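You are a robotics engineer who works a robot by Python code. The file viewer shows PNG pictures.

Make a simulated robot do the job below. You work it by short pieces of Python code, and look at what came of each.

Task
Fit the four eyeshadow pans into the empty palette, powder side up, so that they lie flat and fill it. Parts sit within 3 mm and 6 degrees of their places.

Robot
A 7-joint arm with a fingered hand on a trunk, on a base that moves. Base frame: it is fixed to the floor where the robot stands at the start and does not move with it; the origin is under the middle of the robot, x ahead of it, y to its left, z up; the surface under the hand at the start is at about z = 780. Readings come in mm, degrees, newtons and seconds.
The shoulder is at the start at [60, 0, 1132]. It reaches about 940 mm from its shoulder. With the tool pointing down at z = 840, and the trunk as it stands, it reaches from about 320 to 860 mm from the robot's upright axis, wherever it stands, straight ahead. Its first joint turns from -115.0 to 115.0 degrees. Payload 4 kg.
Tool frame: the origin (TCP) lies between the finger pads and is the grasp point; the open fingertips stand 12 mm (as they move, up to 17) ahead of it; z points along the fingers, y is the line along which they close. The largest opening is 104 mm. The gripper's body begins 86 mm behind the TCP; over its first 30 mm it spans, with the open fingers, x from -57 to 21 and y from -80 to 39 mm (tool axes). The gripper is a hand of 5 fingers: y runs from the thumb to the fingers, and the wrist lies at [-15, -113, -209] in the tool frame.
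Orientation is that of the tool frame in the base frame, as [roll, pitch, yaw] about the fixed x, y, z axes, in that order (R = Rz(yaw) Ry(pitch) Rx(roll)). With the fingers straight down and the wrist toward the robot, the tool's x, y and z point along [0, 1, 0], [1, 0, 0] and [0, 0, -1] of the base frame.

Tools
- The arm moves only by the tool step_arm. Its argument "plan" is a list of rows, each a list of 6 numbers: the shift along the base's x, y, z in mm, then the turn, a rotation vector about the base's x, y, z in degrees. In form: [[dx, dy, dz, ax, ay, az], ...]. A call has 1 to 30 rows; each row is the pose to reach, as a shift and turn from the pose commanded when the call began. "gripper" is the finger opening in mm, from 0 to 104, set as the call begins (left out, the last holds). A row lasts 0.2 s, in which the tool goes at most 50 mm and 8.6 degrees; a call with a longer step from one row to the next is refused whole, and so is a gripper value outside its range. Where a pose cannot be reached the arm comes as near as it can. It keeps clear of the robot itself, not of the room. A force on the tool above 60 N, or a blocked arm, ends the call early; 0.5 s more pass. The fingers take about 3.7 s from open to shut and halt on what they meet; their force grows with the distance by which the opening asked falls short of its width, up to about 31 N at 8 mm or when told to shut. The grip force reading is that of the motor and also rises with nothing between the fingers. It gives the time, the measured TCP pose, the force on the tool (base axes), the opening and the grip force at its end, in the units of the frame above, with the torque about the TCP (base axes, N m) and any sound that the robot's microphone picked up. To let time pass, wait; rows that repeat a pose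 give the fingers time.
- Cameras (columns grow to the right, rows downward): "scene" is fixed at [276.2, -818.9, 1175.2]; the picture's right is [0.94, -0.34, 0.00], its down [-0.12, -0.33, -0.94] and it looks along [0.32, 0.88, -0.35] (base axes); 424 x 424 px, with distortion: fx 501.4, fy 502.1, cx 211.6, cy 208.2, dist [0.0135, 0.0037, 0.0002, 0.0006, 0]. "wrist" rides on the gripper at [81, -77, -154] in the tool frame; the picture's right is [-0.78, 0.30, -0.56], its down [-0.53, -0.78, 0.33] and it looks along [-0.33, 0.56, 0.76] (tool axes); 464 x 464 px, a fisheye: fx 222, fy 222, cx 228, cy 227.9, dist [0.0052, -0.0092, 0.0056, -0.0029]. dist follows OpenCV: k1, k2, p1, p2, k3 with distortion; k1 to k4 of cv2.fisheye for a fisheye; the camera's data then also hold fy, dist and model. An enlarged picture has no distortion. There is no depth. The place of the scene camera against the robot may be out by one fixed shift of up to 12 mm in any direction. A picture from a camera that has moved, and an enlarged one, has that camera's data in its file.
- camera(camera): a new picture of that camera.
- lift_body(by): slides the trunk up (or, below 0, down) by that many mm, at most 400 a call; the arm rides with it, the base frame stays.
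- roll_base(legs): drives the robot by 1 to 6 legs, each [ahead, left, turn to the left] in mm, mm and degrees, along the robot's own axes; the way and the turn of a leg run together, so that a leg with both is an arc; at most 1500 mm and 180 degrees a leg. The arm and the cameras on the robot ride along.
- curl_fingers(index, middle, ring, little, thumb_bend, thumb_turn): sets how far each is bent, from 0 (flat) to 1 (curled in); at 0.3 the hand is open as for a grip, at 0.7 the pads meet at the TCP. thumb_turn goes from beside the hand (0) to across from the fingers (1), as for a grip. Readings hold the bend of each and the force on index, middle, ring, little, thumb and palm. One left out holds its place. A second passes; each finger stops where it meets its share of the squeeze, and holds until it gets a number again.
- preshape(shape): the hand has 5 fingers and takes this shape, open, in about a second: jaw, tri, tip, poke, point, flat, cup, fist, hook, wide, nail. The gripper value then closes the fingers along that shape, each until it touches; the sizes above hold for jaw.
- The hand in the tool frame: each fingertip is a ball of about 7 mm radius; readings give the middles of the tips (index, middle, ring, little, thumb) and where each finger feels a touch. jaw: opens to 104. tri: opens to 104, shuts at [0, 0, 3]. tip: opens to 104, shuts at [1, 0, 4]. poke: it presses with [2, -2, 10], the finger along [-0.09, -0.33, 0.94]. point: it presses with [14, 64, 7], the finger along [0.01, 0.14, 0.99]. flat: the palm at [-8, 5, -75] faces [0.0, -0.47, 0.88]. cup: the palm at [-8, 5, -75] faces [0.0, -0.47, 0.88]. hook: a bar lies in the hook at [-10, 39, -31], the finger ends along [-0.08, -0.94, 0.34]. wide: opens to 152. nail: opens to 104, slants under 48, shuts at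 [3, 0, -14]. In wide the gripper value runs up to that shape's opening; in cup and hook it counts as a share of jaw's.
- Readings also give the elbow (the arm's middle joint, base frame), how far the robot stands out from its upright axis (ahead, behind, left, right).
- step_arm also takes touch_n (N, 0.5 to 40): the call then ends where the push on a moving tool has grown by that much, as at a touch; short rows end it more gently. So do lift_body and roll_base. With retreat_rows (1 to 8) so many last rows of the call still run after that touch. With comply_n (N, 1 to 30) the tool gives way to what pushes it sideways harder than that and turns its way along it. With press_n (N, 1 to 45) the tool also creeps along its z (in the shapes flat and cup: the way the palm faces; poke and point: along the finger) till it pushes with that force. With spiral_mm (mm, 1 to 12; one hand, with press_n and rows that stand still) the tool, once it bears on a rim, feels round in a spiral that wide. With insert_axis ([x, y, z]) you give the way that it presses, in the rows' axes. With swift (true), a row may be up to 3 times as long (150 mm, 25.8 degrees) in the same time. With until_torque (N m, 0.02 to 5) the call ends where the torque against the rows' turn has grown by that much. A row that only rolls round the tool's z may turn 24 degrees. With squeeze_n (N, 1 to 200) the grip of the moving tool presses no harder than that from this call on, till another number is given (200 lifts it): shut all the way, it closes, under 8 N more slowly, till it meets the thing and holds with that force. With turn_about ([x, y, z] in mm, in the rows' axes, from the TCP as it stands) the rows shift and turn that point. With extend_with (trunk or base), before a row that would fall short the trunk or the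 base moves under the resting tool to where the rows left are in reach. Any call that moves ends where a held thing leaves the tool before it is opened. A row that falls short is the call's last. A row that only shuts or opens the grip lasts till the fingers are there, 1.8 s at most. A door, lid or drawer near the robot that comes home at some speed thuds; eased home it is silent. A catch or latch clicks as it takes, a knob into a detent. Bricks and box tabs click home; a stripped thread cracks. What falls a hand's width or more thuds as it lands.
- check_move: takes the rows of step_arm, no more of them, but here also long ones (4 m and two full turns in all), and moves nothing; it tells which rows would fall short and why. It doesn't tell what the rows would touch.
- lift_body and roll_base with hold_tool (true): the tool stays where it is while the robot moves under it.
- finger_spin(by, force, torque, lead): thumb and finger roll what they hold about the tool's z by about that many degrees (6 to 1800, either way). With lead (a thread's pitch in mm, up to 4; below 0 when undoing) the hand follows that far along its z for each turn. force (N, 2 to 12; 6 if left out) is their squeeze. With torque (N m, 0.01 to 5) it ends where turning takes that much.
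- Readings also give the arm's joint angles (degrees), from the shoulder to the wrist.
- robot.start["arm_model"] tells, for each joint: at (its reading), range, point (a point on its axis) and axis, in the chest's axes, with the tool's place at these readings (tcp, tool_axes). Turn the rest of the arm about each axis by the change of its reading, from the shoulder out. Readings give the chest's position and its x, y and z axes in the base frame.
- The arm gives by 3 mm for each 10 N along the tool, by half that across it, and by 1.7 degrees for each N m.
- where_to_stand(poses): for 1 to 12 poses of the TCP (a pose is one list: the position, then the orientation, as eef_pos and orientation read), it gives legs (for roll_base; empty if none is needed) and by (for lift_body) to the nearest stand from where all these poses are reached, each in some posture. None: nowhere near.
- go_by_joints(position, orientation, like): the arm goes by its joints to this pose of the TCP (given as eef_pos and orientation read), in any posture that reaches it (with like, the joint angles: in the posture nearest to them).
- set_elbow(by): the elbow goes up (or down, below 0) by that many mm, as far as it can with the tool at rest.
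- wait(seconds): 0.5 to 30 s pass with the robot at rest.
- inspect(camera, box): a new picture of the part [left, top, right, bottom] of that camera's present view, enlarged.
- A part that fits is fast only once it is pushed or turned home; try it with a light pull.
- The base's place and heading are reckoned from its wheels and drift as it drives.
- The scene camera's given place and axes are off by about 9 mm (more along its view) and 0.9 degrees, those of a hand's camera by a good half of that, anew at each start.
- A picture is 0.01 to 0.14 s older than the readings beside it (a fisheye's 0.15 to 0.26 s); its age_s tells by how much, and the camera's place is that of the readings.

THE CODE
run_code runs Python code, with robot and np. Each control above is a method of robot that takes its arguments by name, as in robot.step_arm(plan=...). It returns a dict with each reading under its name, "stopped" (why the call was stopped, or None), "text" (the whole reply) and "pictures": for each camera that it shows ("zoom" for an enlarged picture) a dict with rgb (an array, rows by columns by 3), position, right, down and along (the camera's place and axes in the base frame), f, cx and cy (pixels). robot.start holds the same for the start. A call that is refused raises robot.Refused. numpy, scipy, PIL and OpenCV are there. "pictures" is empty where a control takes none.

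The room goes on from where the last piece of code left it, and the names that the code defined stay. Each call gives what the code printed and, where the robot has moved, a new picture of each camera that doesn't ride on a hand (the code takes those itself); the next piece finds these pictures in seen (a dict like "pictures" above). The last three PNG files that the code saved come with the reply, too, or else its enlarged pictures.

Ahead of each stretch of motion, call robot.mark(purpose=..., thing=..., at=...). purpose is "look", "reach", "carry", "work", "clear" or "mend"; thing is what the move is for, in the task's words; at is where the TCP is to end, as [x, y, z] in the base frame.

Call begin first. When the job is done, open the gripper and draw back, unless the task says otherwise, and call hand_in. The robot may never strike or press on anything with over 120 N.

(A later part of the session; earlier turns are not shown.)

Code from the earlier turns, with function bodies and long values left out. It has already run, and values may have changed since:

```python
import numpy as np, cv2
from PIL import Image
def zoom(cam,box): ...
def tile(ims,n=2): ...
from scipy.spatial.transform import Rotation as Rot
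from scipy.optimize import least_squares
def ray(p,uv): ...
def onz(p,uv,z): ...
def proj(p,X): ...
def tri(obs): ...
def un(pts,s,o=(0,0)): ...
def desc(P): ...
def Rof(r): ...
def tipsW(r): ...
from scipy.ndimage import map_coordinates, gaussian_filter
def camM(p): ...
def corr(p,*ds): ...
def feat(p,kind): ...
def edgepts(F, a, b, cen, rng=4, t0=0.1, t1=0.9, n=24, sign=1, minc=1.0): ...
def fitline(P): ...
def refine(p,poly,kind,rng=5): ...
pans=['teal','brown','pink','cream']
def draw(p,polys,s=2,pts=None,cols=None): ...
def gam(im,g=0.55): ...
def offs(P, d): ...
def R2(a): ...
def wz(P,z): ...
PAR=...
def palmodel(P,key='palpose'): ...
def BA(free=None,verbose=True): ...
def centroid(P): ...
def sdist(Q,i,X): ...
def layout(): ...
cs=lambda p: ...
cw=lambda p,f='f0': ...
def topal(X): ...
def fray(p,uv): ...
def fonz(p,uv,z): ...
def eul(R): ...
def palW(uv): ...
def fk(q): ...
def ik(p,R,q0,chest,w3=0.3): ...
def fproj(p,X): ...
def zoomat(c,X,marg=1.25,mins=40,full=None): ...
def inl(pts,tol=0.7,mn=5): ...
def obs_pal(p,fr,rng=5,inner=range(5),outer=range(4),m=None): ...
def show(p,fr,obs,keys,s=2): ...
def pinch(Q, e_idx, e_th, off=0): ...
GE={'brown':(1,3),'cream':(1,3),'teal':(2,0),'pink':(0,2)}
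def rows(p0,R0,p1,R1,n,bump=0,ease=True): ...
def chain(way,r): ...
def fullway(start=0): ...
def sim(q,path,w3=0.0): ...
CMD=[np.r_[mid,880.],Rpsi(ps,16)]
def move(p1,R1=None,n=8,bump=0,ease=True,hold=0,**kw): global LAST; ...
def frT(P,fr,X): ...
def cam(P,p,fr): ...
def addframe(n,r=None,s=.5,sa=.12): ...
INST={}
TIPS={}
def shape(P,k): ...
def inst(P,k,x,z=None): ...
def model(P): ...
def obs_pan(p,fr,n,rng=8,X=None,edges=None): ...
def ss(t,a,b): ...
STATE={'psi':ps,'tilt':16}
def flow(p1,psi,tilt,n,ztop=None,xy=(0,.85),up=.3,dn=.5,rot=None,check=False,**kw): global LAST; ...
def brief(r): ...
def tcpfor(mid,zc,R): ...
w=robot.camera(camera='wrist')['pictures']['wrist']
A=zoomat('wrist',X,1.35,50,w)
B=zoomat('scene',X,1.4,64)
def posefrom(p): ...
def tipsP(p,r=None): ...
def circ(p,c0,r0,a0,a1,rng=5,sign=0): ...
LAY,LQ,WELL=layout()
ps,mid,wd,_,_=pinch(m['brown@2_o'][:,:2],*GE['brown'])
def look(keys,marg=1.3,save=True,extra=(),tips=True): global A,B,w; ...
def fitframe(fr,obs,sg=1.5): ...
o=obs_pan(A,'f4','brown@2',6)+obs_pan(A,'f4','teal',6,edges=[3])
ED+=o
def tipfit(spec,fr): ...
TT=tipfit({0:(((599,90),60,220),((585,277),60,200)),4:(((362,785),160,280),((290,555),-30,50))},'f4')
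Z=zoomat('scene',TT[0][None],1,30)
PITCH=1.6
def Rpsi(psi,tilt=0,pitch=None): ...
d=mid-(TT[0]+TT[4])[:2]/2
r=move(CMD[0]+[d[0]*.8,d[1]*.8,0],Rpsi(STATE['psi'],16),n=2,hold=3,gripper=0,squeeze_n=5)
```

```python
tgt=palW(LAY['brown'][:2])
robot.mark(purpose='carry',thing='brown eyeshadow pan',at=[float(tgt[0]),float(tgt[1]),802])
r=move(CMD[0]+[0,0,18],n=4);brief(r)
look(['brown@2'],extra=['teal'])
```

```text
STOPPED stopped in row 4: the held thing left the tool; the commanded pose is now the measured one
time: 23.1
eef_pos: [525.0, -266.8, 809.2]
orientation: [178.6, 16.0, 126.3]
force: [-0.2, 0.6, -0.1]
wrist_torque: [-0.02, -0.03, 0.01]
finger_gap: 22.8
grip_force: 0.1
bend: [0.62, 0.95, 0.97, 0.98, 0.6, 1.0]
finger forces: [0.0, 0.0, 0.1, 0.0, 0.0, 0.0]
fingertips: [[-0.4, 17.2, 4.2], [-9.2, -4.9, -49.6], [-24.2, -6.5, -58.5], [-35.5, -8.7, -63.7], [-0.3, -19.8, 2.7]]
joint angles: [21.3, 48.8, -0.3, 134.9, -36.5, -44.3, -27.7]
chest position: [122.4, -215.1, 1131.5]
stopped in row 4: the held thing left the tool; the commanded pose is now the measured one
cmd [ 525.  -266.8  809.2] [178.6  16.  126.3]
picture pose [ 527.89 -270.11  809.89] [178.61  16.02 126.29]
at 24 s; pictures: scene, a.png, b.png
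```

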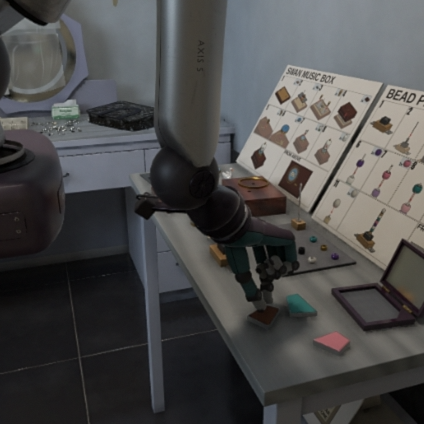

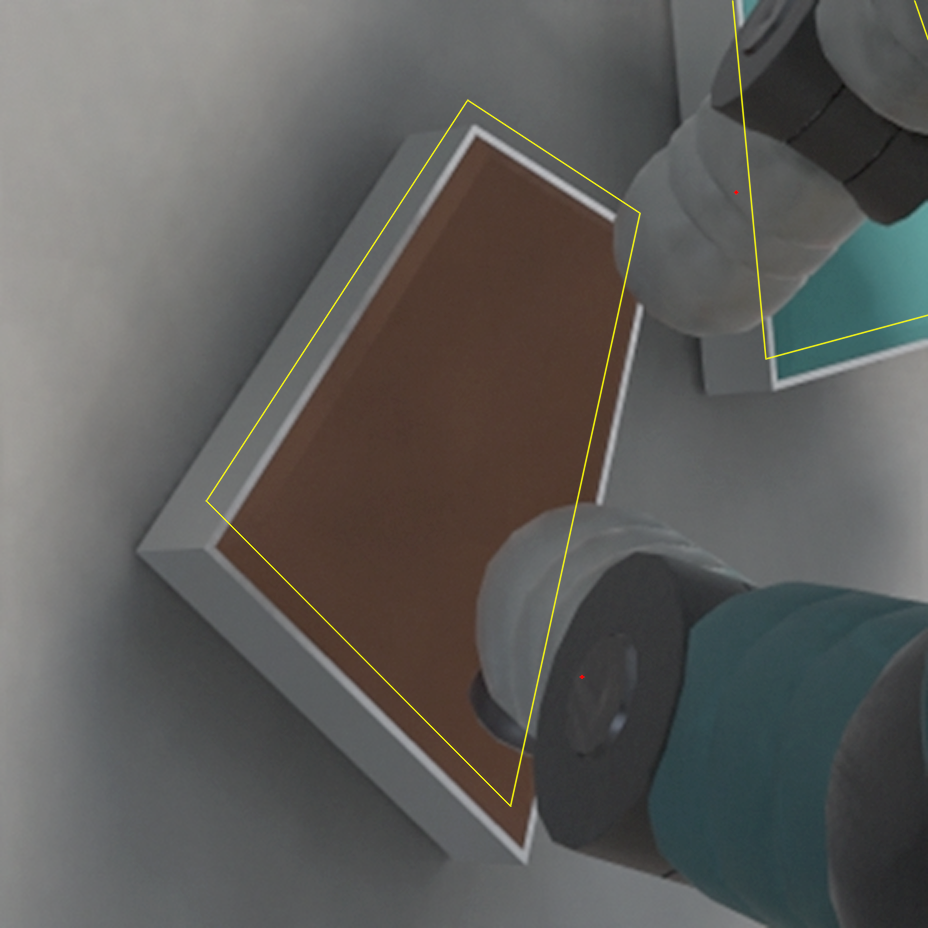

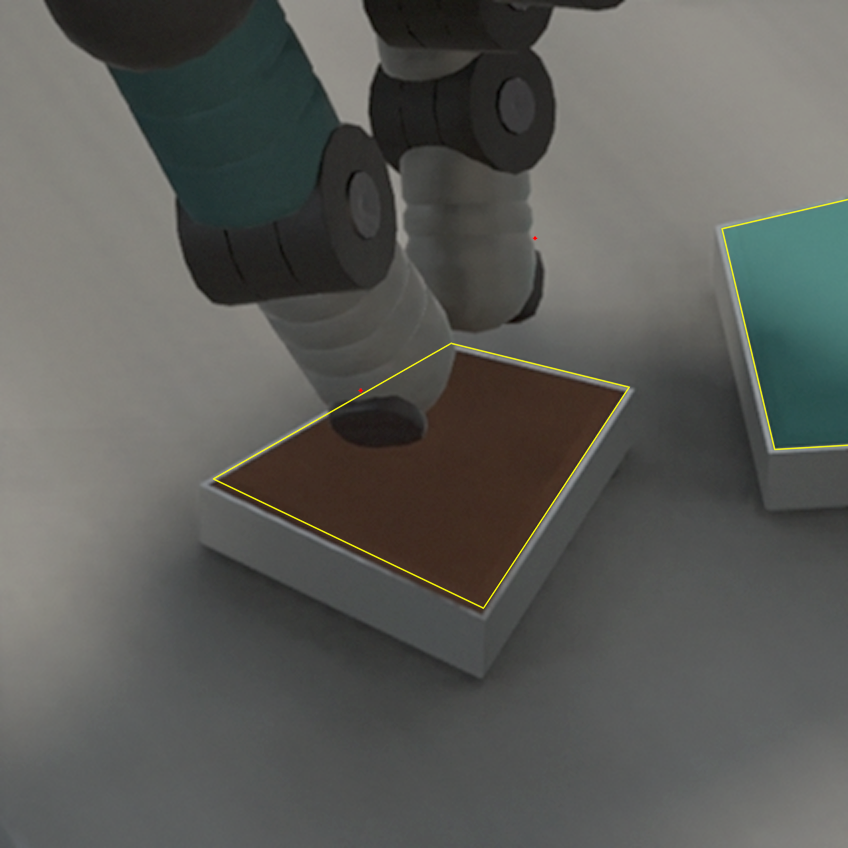

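```python
CMD[0]=np.array([526.7,-268.3,809.6])
robot.mark(purpose='mend',thing='brown eyeshadow pan',at=[527.,-270.,778.])
r=robot.preshape(shape='nail');LAST=r;brief(r)
PITCH=0.
r=move([528.5,-271.,800.],Rpsi(STATE['psi'],0),n=9,gripper=50);STATE['tilt']=0;brief(r)
look(['brown@2'],marg=1.6,extra=['teal'])
Z=zoom('scene',[210,210,350,350]);Image.fromarray(gam(draw(Z,[]),.6)).save('c.png')
```

```text
time: 24.6
eef_pos: [525.1, -266.7, 809.6]
orientation: [178.6, 16.0, 126.3]
force: [0.9, 0.1, 0.4]
wrist_torque: [-0.04, 0.03, -0.01]
finger_gap: 96.4
grip_force: 0.0
bend: [0.32, 0.93, 0.95, 0.96, 0.33, 0.98]
finger forces: [0.1, 0.0, 0.1, 0.0, 0.0, 0.1]
fingertips: [[0.3, 55.5, 3.1], [-8.5, -4.3, -48.7], [-25.1, -7.3, -55.6], [-36.2, -7.5, -62.4], [0.9, -57.8, 2.0]]
joint angles: [21.3, 48.7, -0.3, 135.0, -36.5, -44.2, -27.7]
chest position: [122.4, -215.1, 1131.5]
cmd [ 526.7 -268.3  809.6] [178.6  16.  126.3]
time: 26.9
eef_pos: [528.8, -271.8, 799.9]
orientation: [179.7, 0.0, 126.5]
force: [-0.1, -0.3, 0.7]
wrist_torque: [-0.04, -0.01, -0.02]
finger_gap: 50.3
grip_force: 0.1
bend: [0.58, 0.93, 0.95, 0.96, 0.38, 1.0]
finger forces: [0.0, 0.0, 0.0, 0.1, 0.1, 0.0]
fingertips: [[1.1, 31.6, -12.0], [-9.0, -4.0, -46.8], [-25.1, -7.3, -55.6], [-36.8, -8.1, -61.8], [-0.3, -32.6, -12.6]]
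joint angles: [36.1, 50.1, 9.3, 125.5, -69.5, -29.0, 3.1]
chest position: [122.4, -215.5, 1131.5]
cmd [ 528.5 -271.   800. ] [180.     0.   126.56]
picture pose [ 529.64 -272.44  800.33] [179.71   0.1  126.45]
at 27 s; pictures: scene, a.png, b.png, c.png
```

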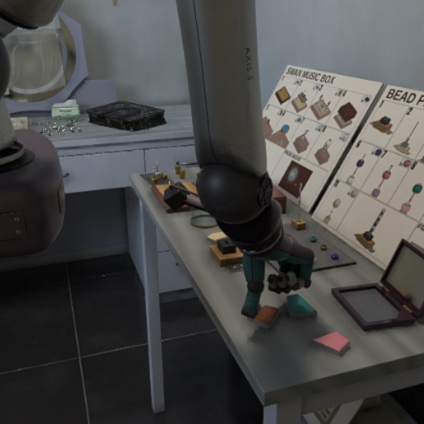

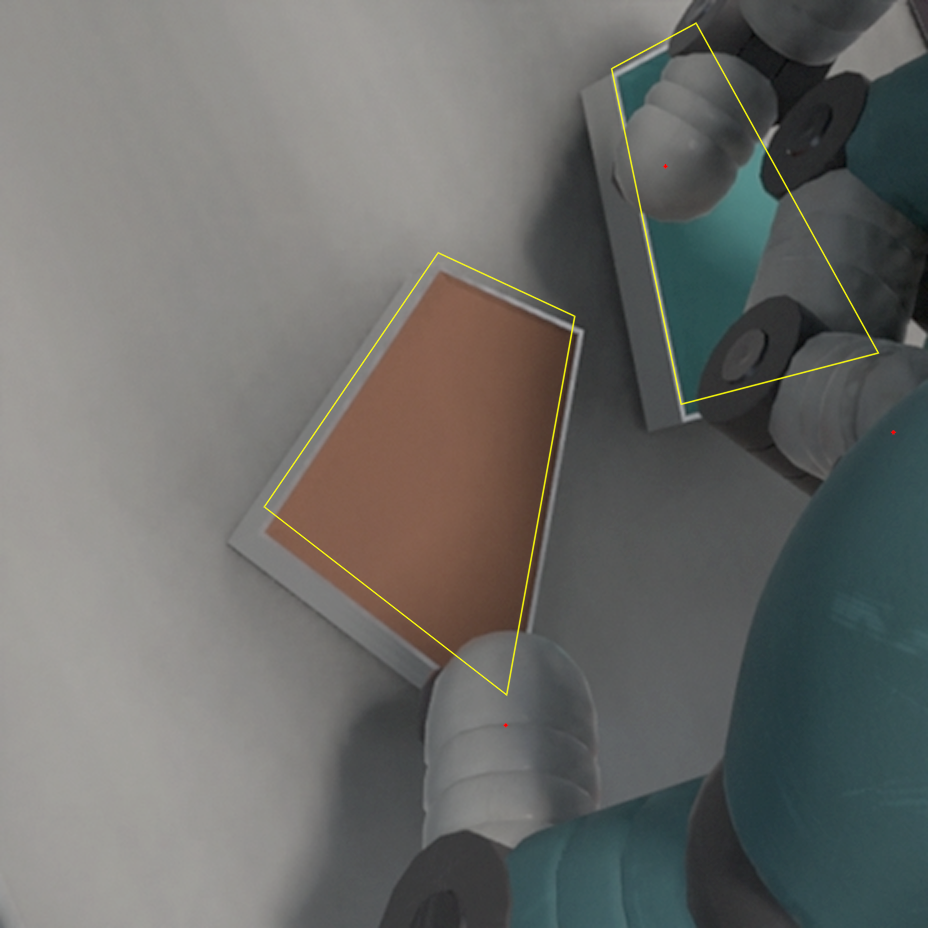

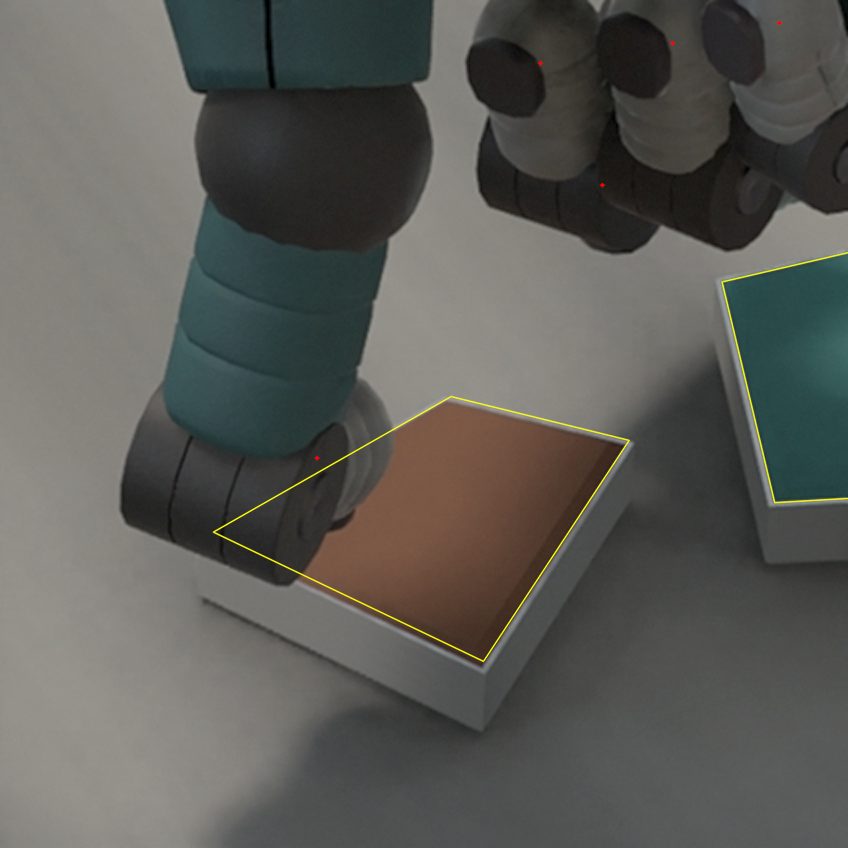

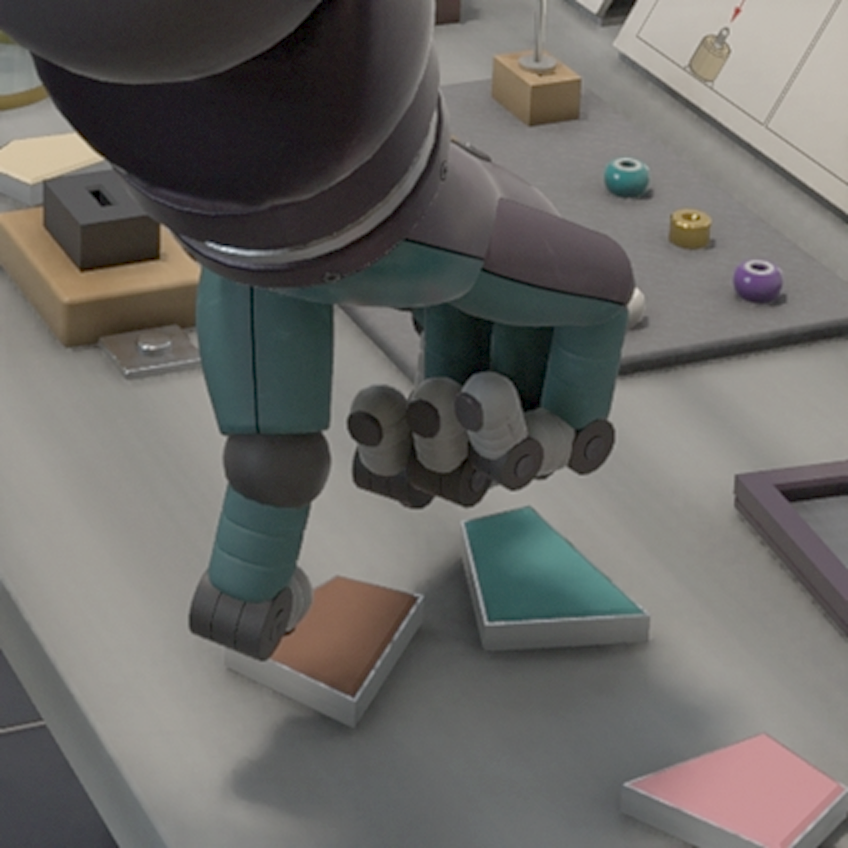

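```python
def fitinst(n,obs,prior=None):
    k,lev=INST[n];x0=PAR[n].copy();z=PAR['zt'][0]+PAR['hp'][0]+(PAR['paldim'][6] if lev=='well' else 0)
    cams=[cam(PAR,o[1],o[0]) for o in obs]
    def res(x):
        M=dict(zip((n,n+'_o',n+'_b'),inst(PAR,k,x,z)));r=[(x-x0)/(20 if prior is None else np.array(prior))]
        for c,(f,p,kk,i,pts,s) in zip(cams,obs):
            X=M[kk];a,b=proj(c,X[[i,(i+1)%len(X)]]);d=(b-a)/np.linalg.norm(b-a);r.append((pts-a)@np.array([-d[1],d[0]])/s)
        return np.concatenate(r)
    o=least_squares(res,x0,loss='soft_l1');PAR[n]=o.x;print(n,o.x,'rms',round(float(np.sqrt(np.mean(o.fun**2))),2),[(q[0],q[3],len(q[4])) for q in obs])
INST['brown@3']=('brown','table');PAR['brown@3']=PAR['brown@2'].copy()
o=obs_pan(B,'s','brown@3',5);fitinst('brown@3',o)
addframe('f5',s=.8,sa=.15)
o2=obs_pan(A,'f5','brown@3',12)+obs_pan(A,'f5','teal',10,edges=[0,2,3]);fitframe('f5',o2);ED+=o+o2
m=model(PAR);ps,mid,wd,ca,cb=pinch(m['brown@3_o'][:,:2],*GE['brown']);print(ps,mid,wd,ca,cb)
TP=frT(PAR,'f5',tipsP(A));print(TP[[0,4]],TP[[0,4]].mean(0))
Z1=zoomat('wrist',tipsP(A)[[0]],1,40,w);Z2=zoomat('wrist',tipsP(A)[[4]],1,60,w)
Image.fromarray(gam(tile([draw(Z,[],2,proj(cw(Z,'f5'),TP)) for Z in(Z1,Z2)]),.6)).save('a.png')
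```

```text
brown@3 [ 526.98 -271.58    3.97] rms 0.14 [('s', 0, 5), ('s', 1, 24), ('s', 2, 24), ('s', 3, 17)]
f5 [ 0.96  1.29 -1.02 -0.03  0.05  0.08] rms 0.31324929984406646
36.869290838563096 [ 527.54 -269.84] 42.38418266831705 [ 545.4  -257.76] [ 511.49 -283.19]
[[ 555.29 -251.47  811.44]
 [ 504.54 -290.81  811.77]] [ 529.91 -271.14  811.61]
at 27 s; pictures: a.png
```

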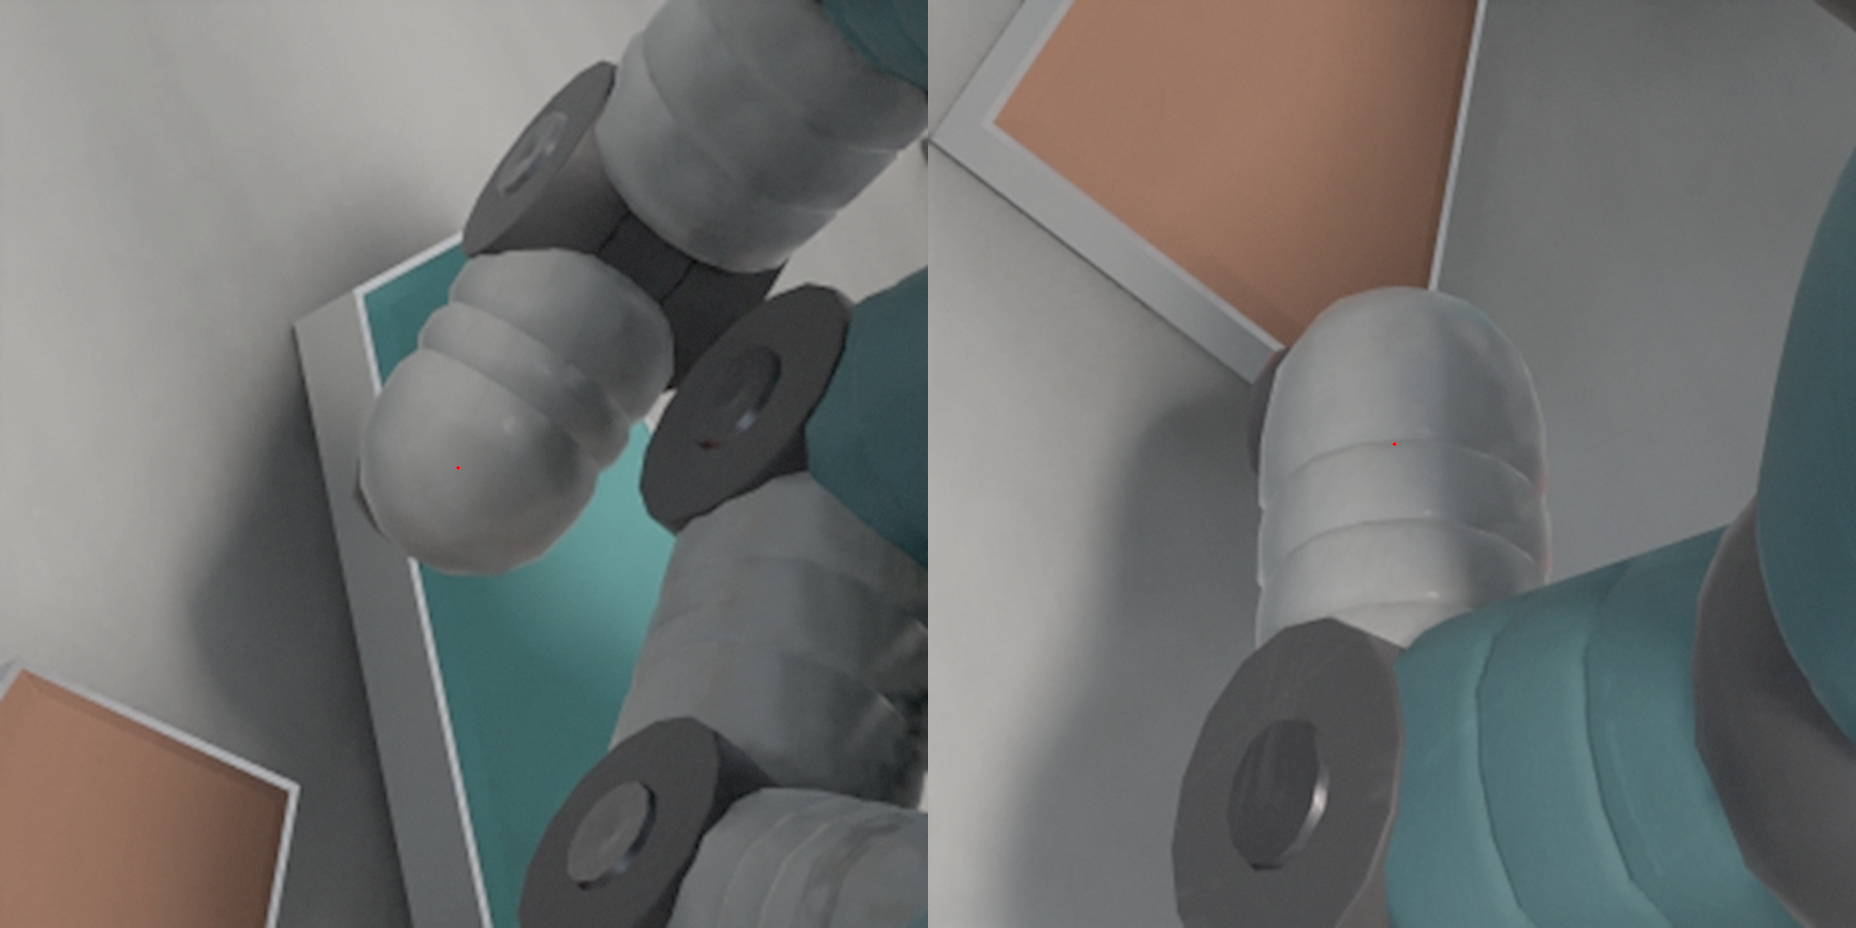

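```python
r=move(CMD[0]+[-2.3,1.6,-18.],n=5,touch_n=3);brief(r)
def press(N,n=2,**kw):
    global LAST
    r=robot.step_arm(plan=[[0]*6]*n,press_n=N,**kw);LAST=r
    if r['stopped']: print('STOPPED',r['stopped'])
    return r
if not r['stopped']:
    r=press(3);brief(r)
look(['brown@3'],marg=1.3,extra=['teal'])
```

```text
time: 28.3
eef_pos: [525.1, -269.8, 781.2]
orientation: [179.7, 0.0, 126.5]
force: [0.2, 0.0, 0.5]
wrist_torque: [-0.01, -0.01, -0.01]
finger_gap: 50.3
grip_force: 0.0
bend: [0.58, 0.93, 0.95, 0.96, 0.38, 1.0]
finger forces: [0.1, 0.0, 0.1, 0.0, 0.0, 0.0]
fingertips: [[1.1, 31.6, -12.0], [-9.0, -4.0, -46.8], [-25.1, -7.3, -55.6], [-36.8, -8.1, -61.8], [-0.3, -32.6, -12.6]]
joint angles: [34.9, 53.6, 7.9, 124.8, -65.5, -30.8, -1.7]
chest position: [122.5, -215.4, 1131.5]
cmd [ 526.2 -269.4  782. ] [180.     0.   126.56]
time: 29.1
eef_pos: [525.6, -269.0, 780.4]
orientation: [179.7, 0.0, 126.5]
force: [0.0, -0.1, 1.0]
mean force: [-0.03, -0.07, -0.28]
wrist_torque: [0.0, -0.01, 0.01]
finger_gap: 50.3
grip_force: 0.1
bend: [0.58, 0.93, 0.95, 0.96, 0.38, 1.0]
finger forces: [0.0, 0.1, 0.1, 0.1, 0.1, 0.1]
fingertips: [[1.1, 31.6, -12.0], [-9.0, -4.0, -46.8], [-25.1, -7.3, -55.6], [-36.8, -8.1, -61.8], [-0.3, -32.6, -12.6]]
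joint angles: [34.8, 53.9, 7.8, 124.6, -65.2, -30.9, -2.0]
chest position: [122.5, -215.4, 1131.5]
cmd [ 526.2 -269.4  782. ] [180.     0.   126.56]
picture pose [ 526.36 -270.45  780.74] [179.74   0.2  126.49]
at 29 s; pictures: scene, a.png, b.png
```

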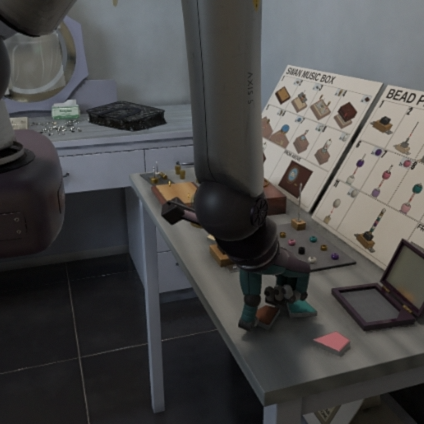

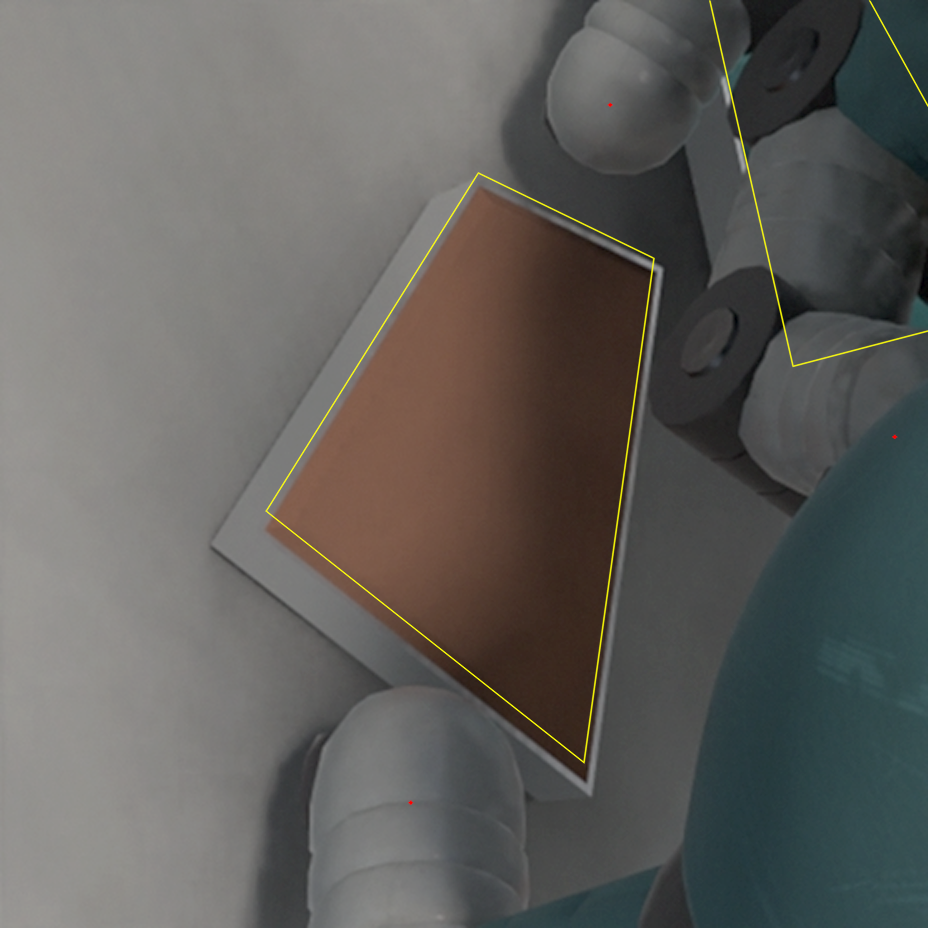

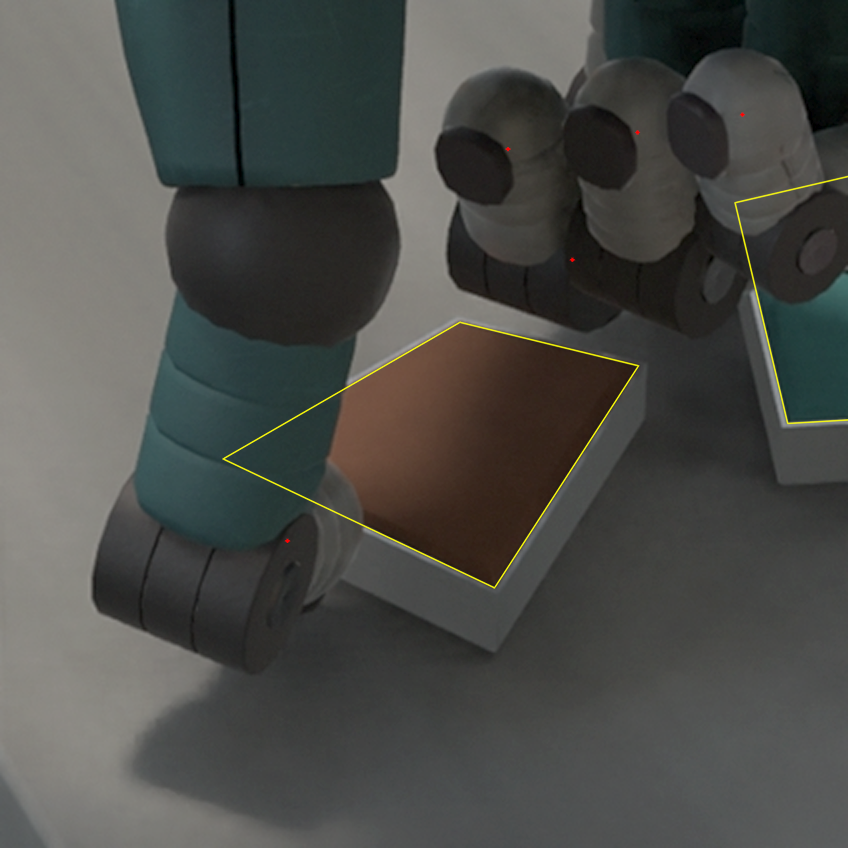

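```python
r=press(3,n=6);brief(r)
look(['brown@3'],marg=1.3,extra=['teal'])
addframe('f6',s=.8,sa=.15)
o2=obs_pan(A,'f6','brown@3',14);fitframe('f6',o2)
TP=frT(PAR,'f6',tipsP(A));print(TP[[0,4]],TP[[0,4]].mean(0),frT(PAR,'f6',posefrom(A)[0]))
```

```text
time: 30.5
eef_pos: [526.2, -268.9, 775.6]
orientation: [179.7, 0.0, 126.5]
force: [0.2, 0.5, 1.7]
mean force: [-0.08, 0.06, 0.32]
wrist_torque: [0.02, -0.01, 0.0]
finger_gap: 49.8
grip_force: 0.0
bend: [0.58, 0.93, 0.95, 0.96, 0.38, 1.0]
finger forces: [1.5, 0.0, 0.0, 0.0, 0.4, 0.1]
fingertips: [[1.1, 31.6, -12.0], [-9.0, -4.0, -46.8], [-25.1, -7.3, -55.6], [-36.8, -8.1, -61.8], [-0.3, -32.6, -12.6]]
touch: [[3.9, 30.6, -4.0], -, -, -, [-2.8, -28.8, -5.2]]
joint angles: [34.7, 54.9, 7.5, 124.2, -64.6, -31.3, -2.8]
chest position: [122.4, -215.4, 1131.5]
cmd [ 526.2 -269.4  782. ] [180.     0.   126.56]
picture pose [ 527.   -270.59  775.42] [179.66   0.26 126.47]
f6 [ 0.73  0.49 -0.24 -0.02  0.02 -0.  ] rms 0.20823369681526416
[[ 552.4  -250.43  787.34]
 [ 501.6  -289.71  787.6 ]] [ 527.   -270.07  787.47] [ 527.73 -270.1   775.18]
at 31 s; pictures: scene, a.png, b.png
```

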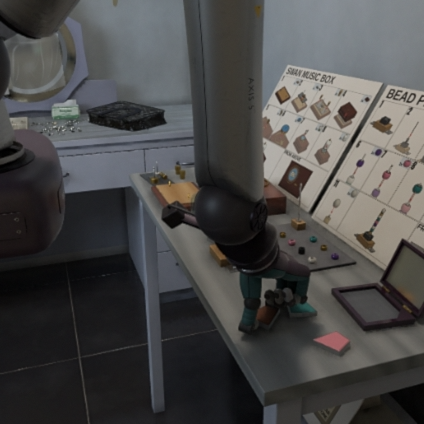

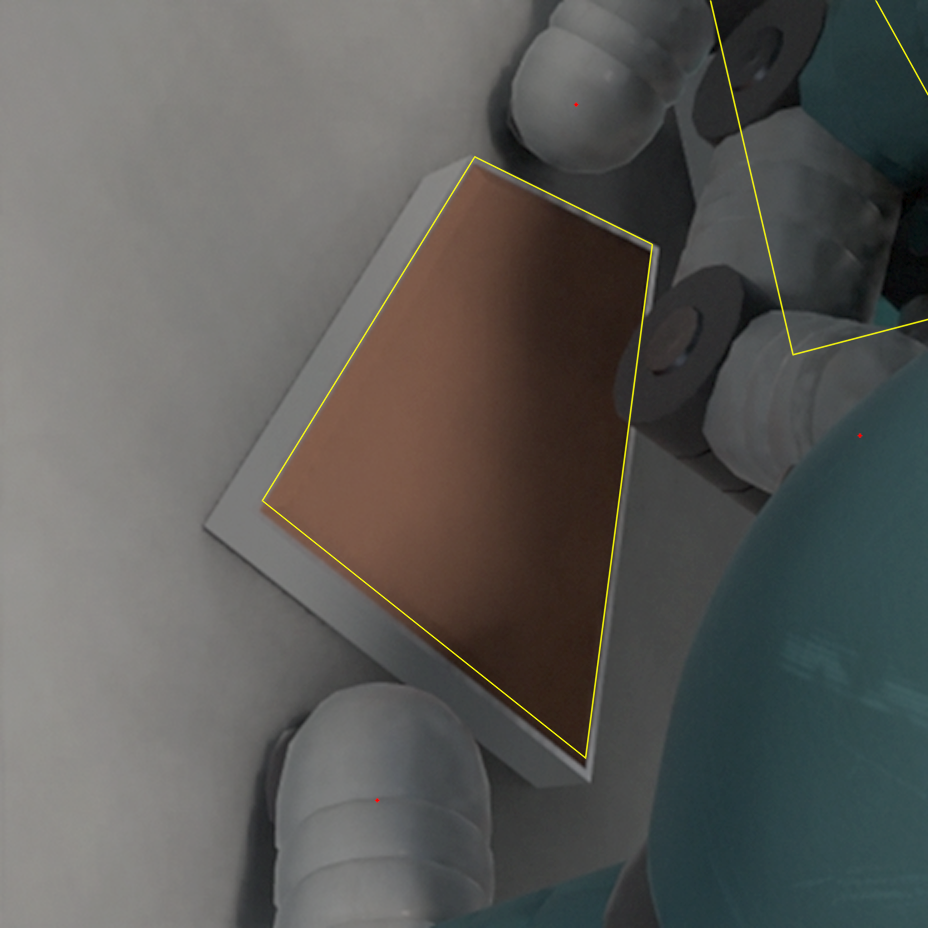

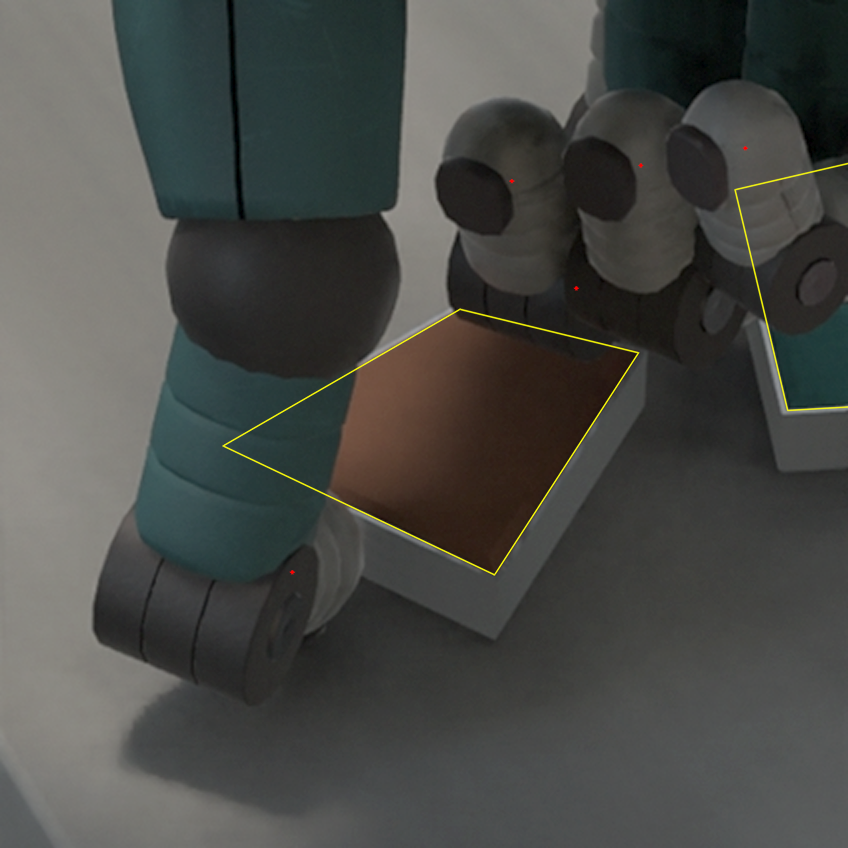

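```python
r=press(3,n=4,gripper=0,squeeze_n=5);brief(r)
look(['brown@3'],marg=1.3,extra=['teal'])
GA,GB=A,B
```

```text
time: 32.8
eef_pos: [526.2, -269.2, 773.4]
orientation: [179.7, 0.0, 126.5]
force: [-0.5, 0.7, 2.9]
mean force: [-0.86, -0.23, 2.33]
wrist_torque: [0.0, 0.01, 0.0]
finger_gap: 38.4
grip_force: 4.6
bend: [0.66, 0.99, 1.0, 1.0, 0.45, 1.0]
finger forces: [5.6, 0.0, 0.0, 0.1, 5.4, 0.0]
fingertips: [[0.1, 26.6, -14.2], [-9.3, -2.6, -56.4], [-24.7, -5.6, -63.4], [-37.1, -6.0, -69.2], [0.9, -26.6, -15.0]]
touch: [[0.9, 21.4, -12.1], -, -, -, [-1.3, -20.5, -11.3]]
joint angles: [34.5, 55.3, 7.4, 124.1, -64.3, -31.5, -3.2]
chest position: [122.2, -215.4, 1131.5]
cmd [ 526.2 -269.4  782. ] [180.     0.   126.56]
picture pose [ 526.27 -270.68  774.61] [179.7    0.22 126.51]
at 33 s; pictures: scene, a.png, b.png
```

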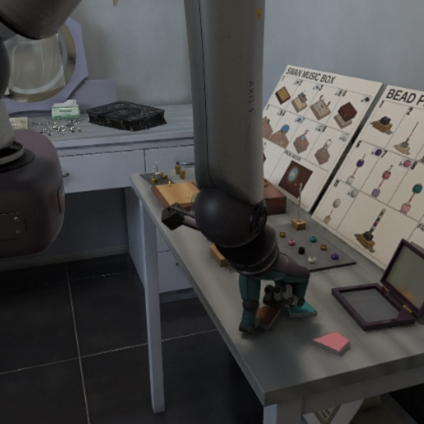

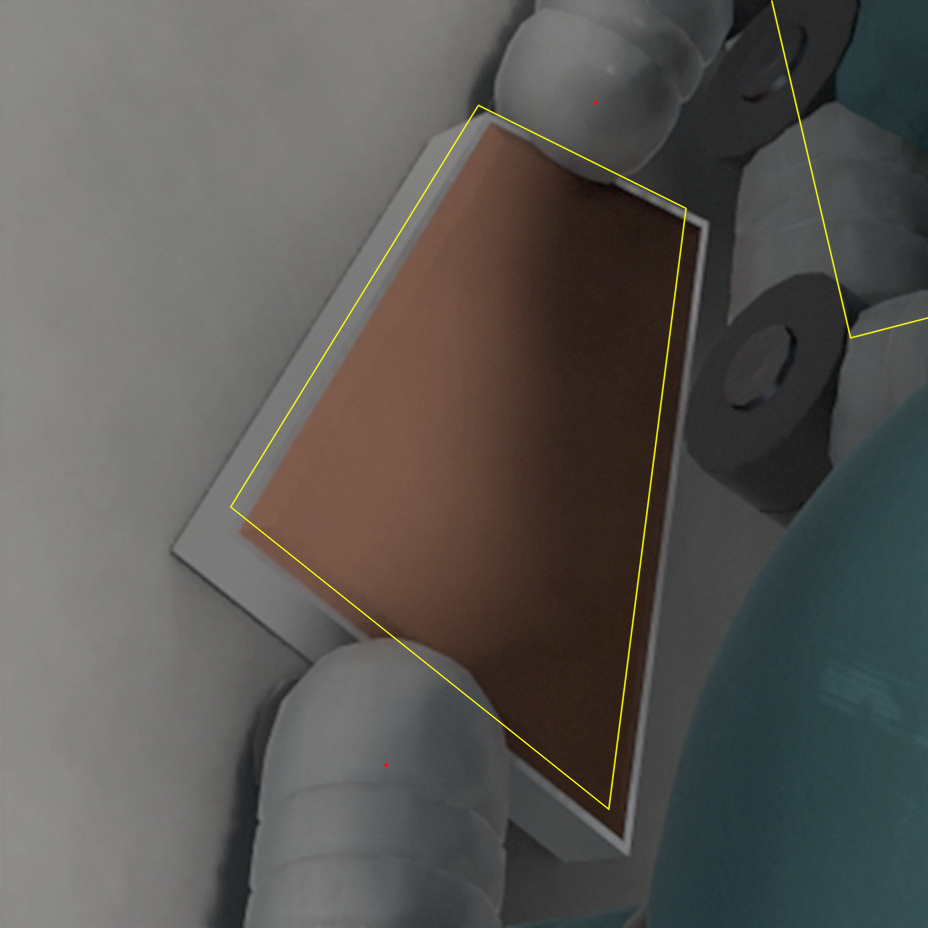

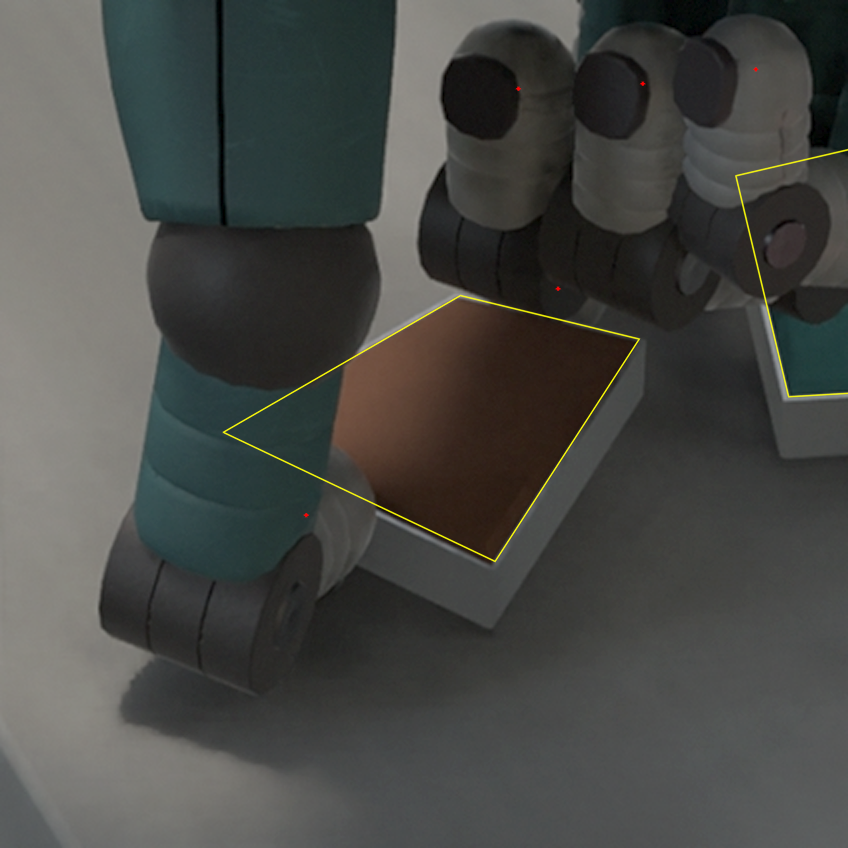

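```python
CMD[0][2]=773.2
robot.mark(purpose='carry',thing='brown eyeshadow pan',at=[float(tgt[0]),float(tgt[1]),784.])
r=move(CMD[0]+[0,0,24],n=3,ease=False);brief(r)
look(['brown@3'],marg=1.3,extra=['teal'])
```

```text
time: 33.9
eef_pos: [527.2, -268.7, 794.1]
orientation: [179.7, 0.0, 126.5]
force: [0.2, -0.7, 0.3]
wrist_torque: [0.02, 0.0, -0.01]
finger_gap: 38.1
grip_force: 4.9
bend: [0.66, 0.99, 1.0, 1.0, 0.45, 1.0]
finger forces: [4.1, 0.0, 0.1, 0.0, 4.0, 0.0]
fingertips: [[0.1, 26.6, -14.2], [-9.3, -2.6, -56.4], [-25.1, -5.0, -64.5], [-37.1, -6.0, -69.2], [0.9, -26.6, -15.0]]
touch: [[0.3, 20.8, -12.2], -, -, -, [-1.1, -20.9, -11.3]]
joint angles: [35.5, 51.1, 8.7, 125.7, -67.6, -29.8, 0.9]
chest position: [122.4, -215.4, 1131.5]
cmd [ 526.2 -269.4  797.2] [180.     0.   126.56]
picture pose [ 526.23 -269.62  794.78] [179.69   0.19 126.45]
at 34 s; pictures: scene, a.png, b.png
```

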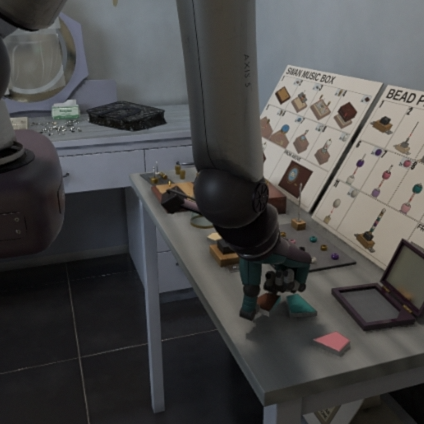

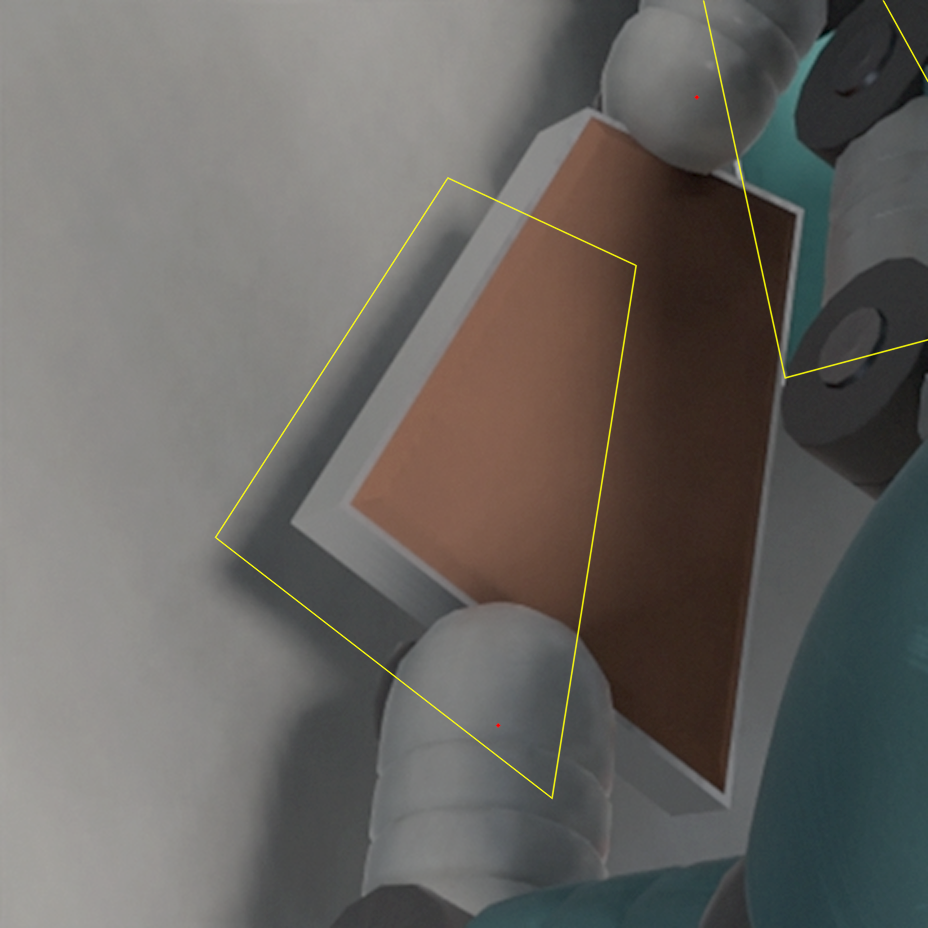

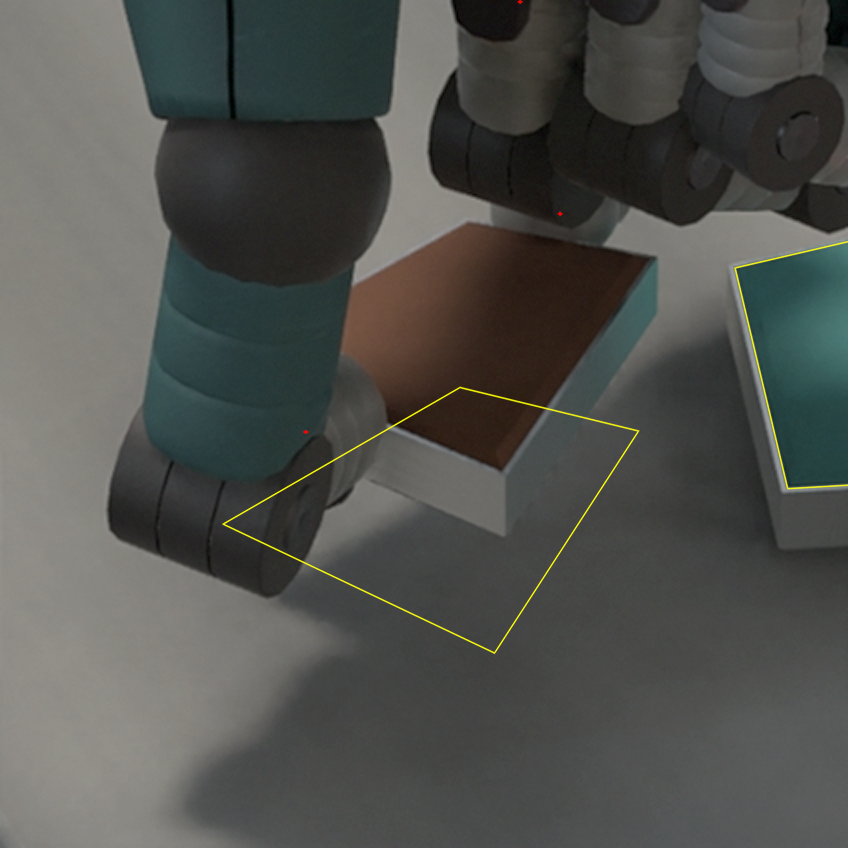

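```python
tcp5=np.array([529.6,-271.3,799.6]);R5=Rpsi(36.5,0)
c=cs(Z)
def onplane(uv,x):
    d=R5.T@ray(c,un(uv,2));o=R5.T@(c['position']-tcp5);return o+d*(x-o[0])/d[0]
for n,uv in(('PIP',(595,446)),('DIP',(523,465)),('MCP',(612,280))):
    print(n,[onplane(uv,x) for x in(-44,-47,-50,-55)])
def held(n,x0,fr,rngs=(14,5),ea=None,eb=None,prior=(5,5,5,4,4,5),useB=True):
    k=n.split('@')[0];INST[n]=(k,'free');PAR[n]=np.array(x0,float)
    for rng in rngs:
        o=obs_pan(A,fr,n,rng,edges=ea)+(obs_pan(B,'s',n,rng,edges=eb) if useB else []);fitinst(n,o,prior)
    return o
addframe('f7');PAR['f7'][:3]=[.7,.5,0]
o=held('brown@h',[526.9,-271.4,808.5,0,0,3.9],'f7')
o=obs_pan(A,'f7','brown@h',6);fitinst('brown@h',o,(5,5,1,4,4,5))
```

```text
PIP [array([-44.  ,  34.59, -33.67]), array([-47.  ,  27.27, -38.09]), array([-50.  ,  19.94, -42.5 ]), array([-55.  ,   7.74, -49.86])]
DIP [array([-44.  ,  -4.53, -47.54]), array([-47.  , -11.35, -51.78]), array([-50.  , -18.17, -56.02]), array([-55.  , -29.55, -63.08])]
MCP [array([-44.  ,  37.53, -74.25]), array([-47.  ,  30.17, -78.14]), array([-50.  ,  22.81, -82.04]), array([-55.  ,  10.54, -88.53])]
brown@h [ 527.26 -271.45  808.59   -1.91   -3.36    3.93] rms 1.18 [('f7', 0, 24), ('f7', 1, 9), ('f7', 2, 12), ('f7', 3, 8), ('s', 0, 12), ('s', 2, 17)]
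brown@h [ 527.29 -271.46  808.59   -1.86   -3.49    3.84] rms 1.24 [('f7', 0, 24), ('f7', 1, 8), ('f7', 2, 12), ('f7', 3, 9), ('s', 0, 12), ('s', 2, 17)]
brown@h [ 527.49 -271.49  808.32   -2.12   -4.09    4.04] rms 0.67 [('f7', 0, 24), ('f7', 1, 9), ('f7', 2, 12), ('f7', 3, 9)]
at 34 s; pictures: none, as the robot has not moved
```

```python
feat0=feat
def feat(p,kind):
    if kind in pans:
        im=gaussian_filter(p['rgb'].astype(np.float32),(0.7,0.7,0));R_,G_,B_=im[...,0],im[...,1],im[...,2]
        a,b,s={'teal':(G_,R_,90),'brown':(R_,B_,90),'pink':(R_,G_,130),'cream':(R_,B_,150)}[kind]
        return s*(a-b)/(gaussian_filter(a+b,4)+4)
    return feat0(p,kind)
o=held('brown@h',[526.9,-271.4,808.5,0,0,3.9],'f7',(10,5))
def showAB(fr,o,keys):
    Image.fromarray(gam(show(A,fr,[q for q in o if q[1] is A],keys),.7)).save('a.png')
    Image.fromarray(gam(show(B,'s',[q for q in o if q[1] is B],keys),.7)).save('b.png')
showAB('f7',o,['brown@h_o','brown@h_b'])
```

```text
brown@h [ 526.93 -271.56  808.65   -2.07   -1.5     3.65] rms 1.29 [('f7', 0, 24), ('f7', 1, 14), ('f7', 2, 19), ('f7', 3, 14), ('s', 0, 12), ('s', 1, 21), ('s', 2, 24), ('s', 3, 10)]
brown@h [ 526.97 -271.54  808.64   -2.05   -1.58    3.65] rms 1.0 [('f7', 0, 24), ('f7', 1, 10), ('f7', 2, 19), ('f7', 3, 14), ('s', 0, 12), ('s', 1, 20), ('s', 2, 24), ('s', 3, 10)]
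at 34 s; pictures: a.png, b.png
```

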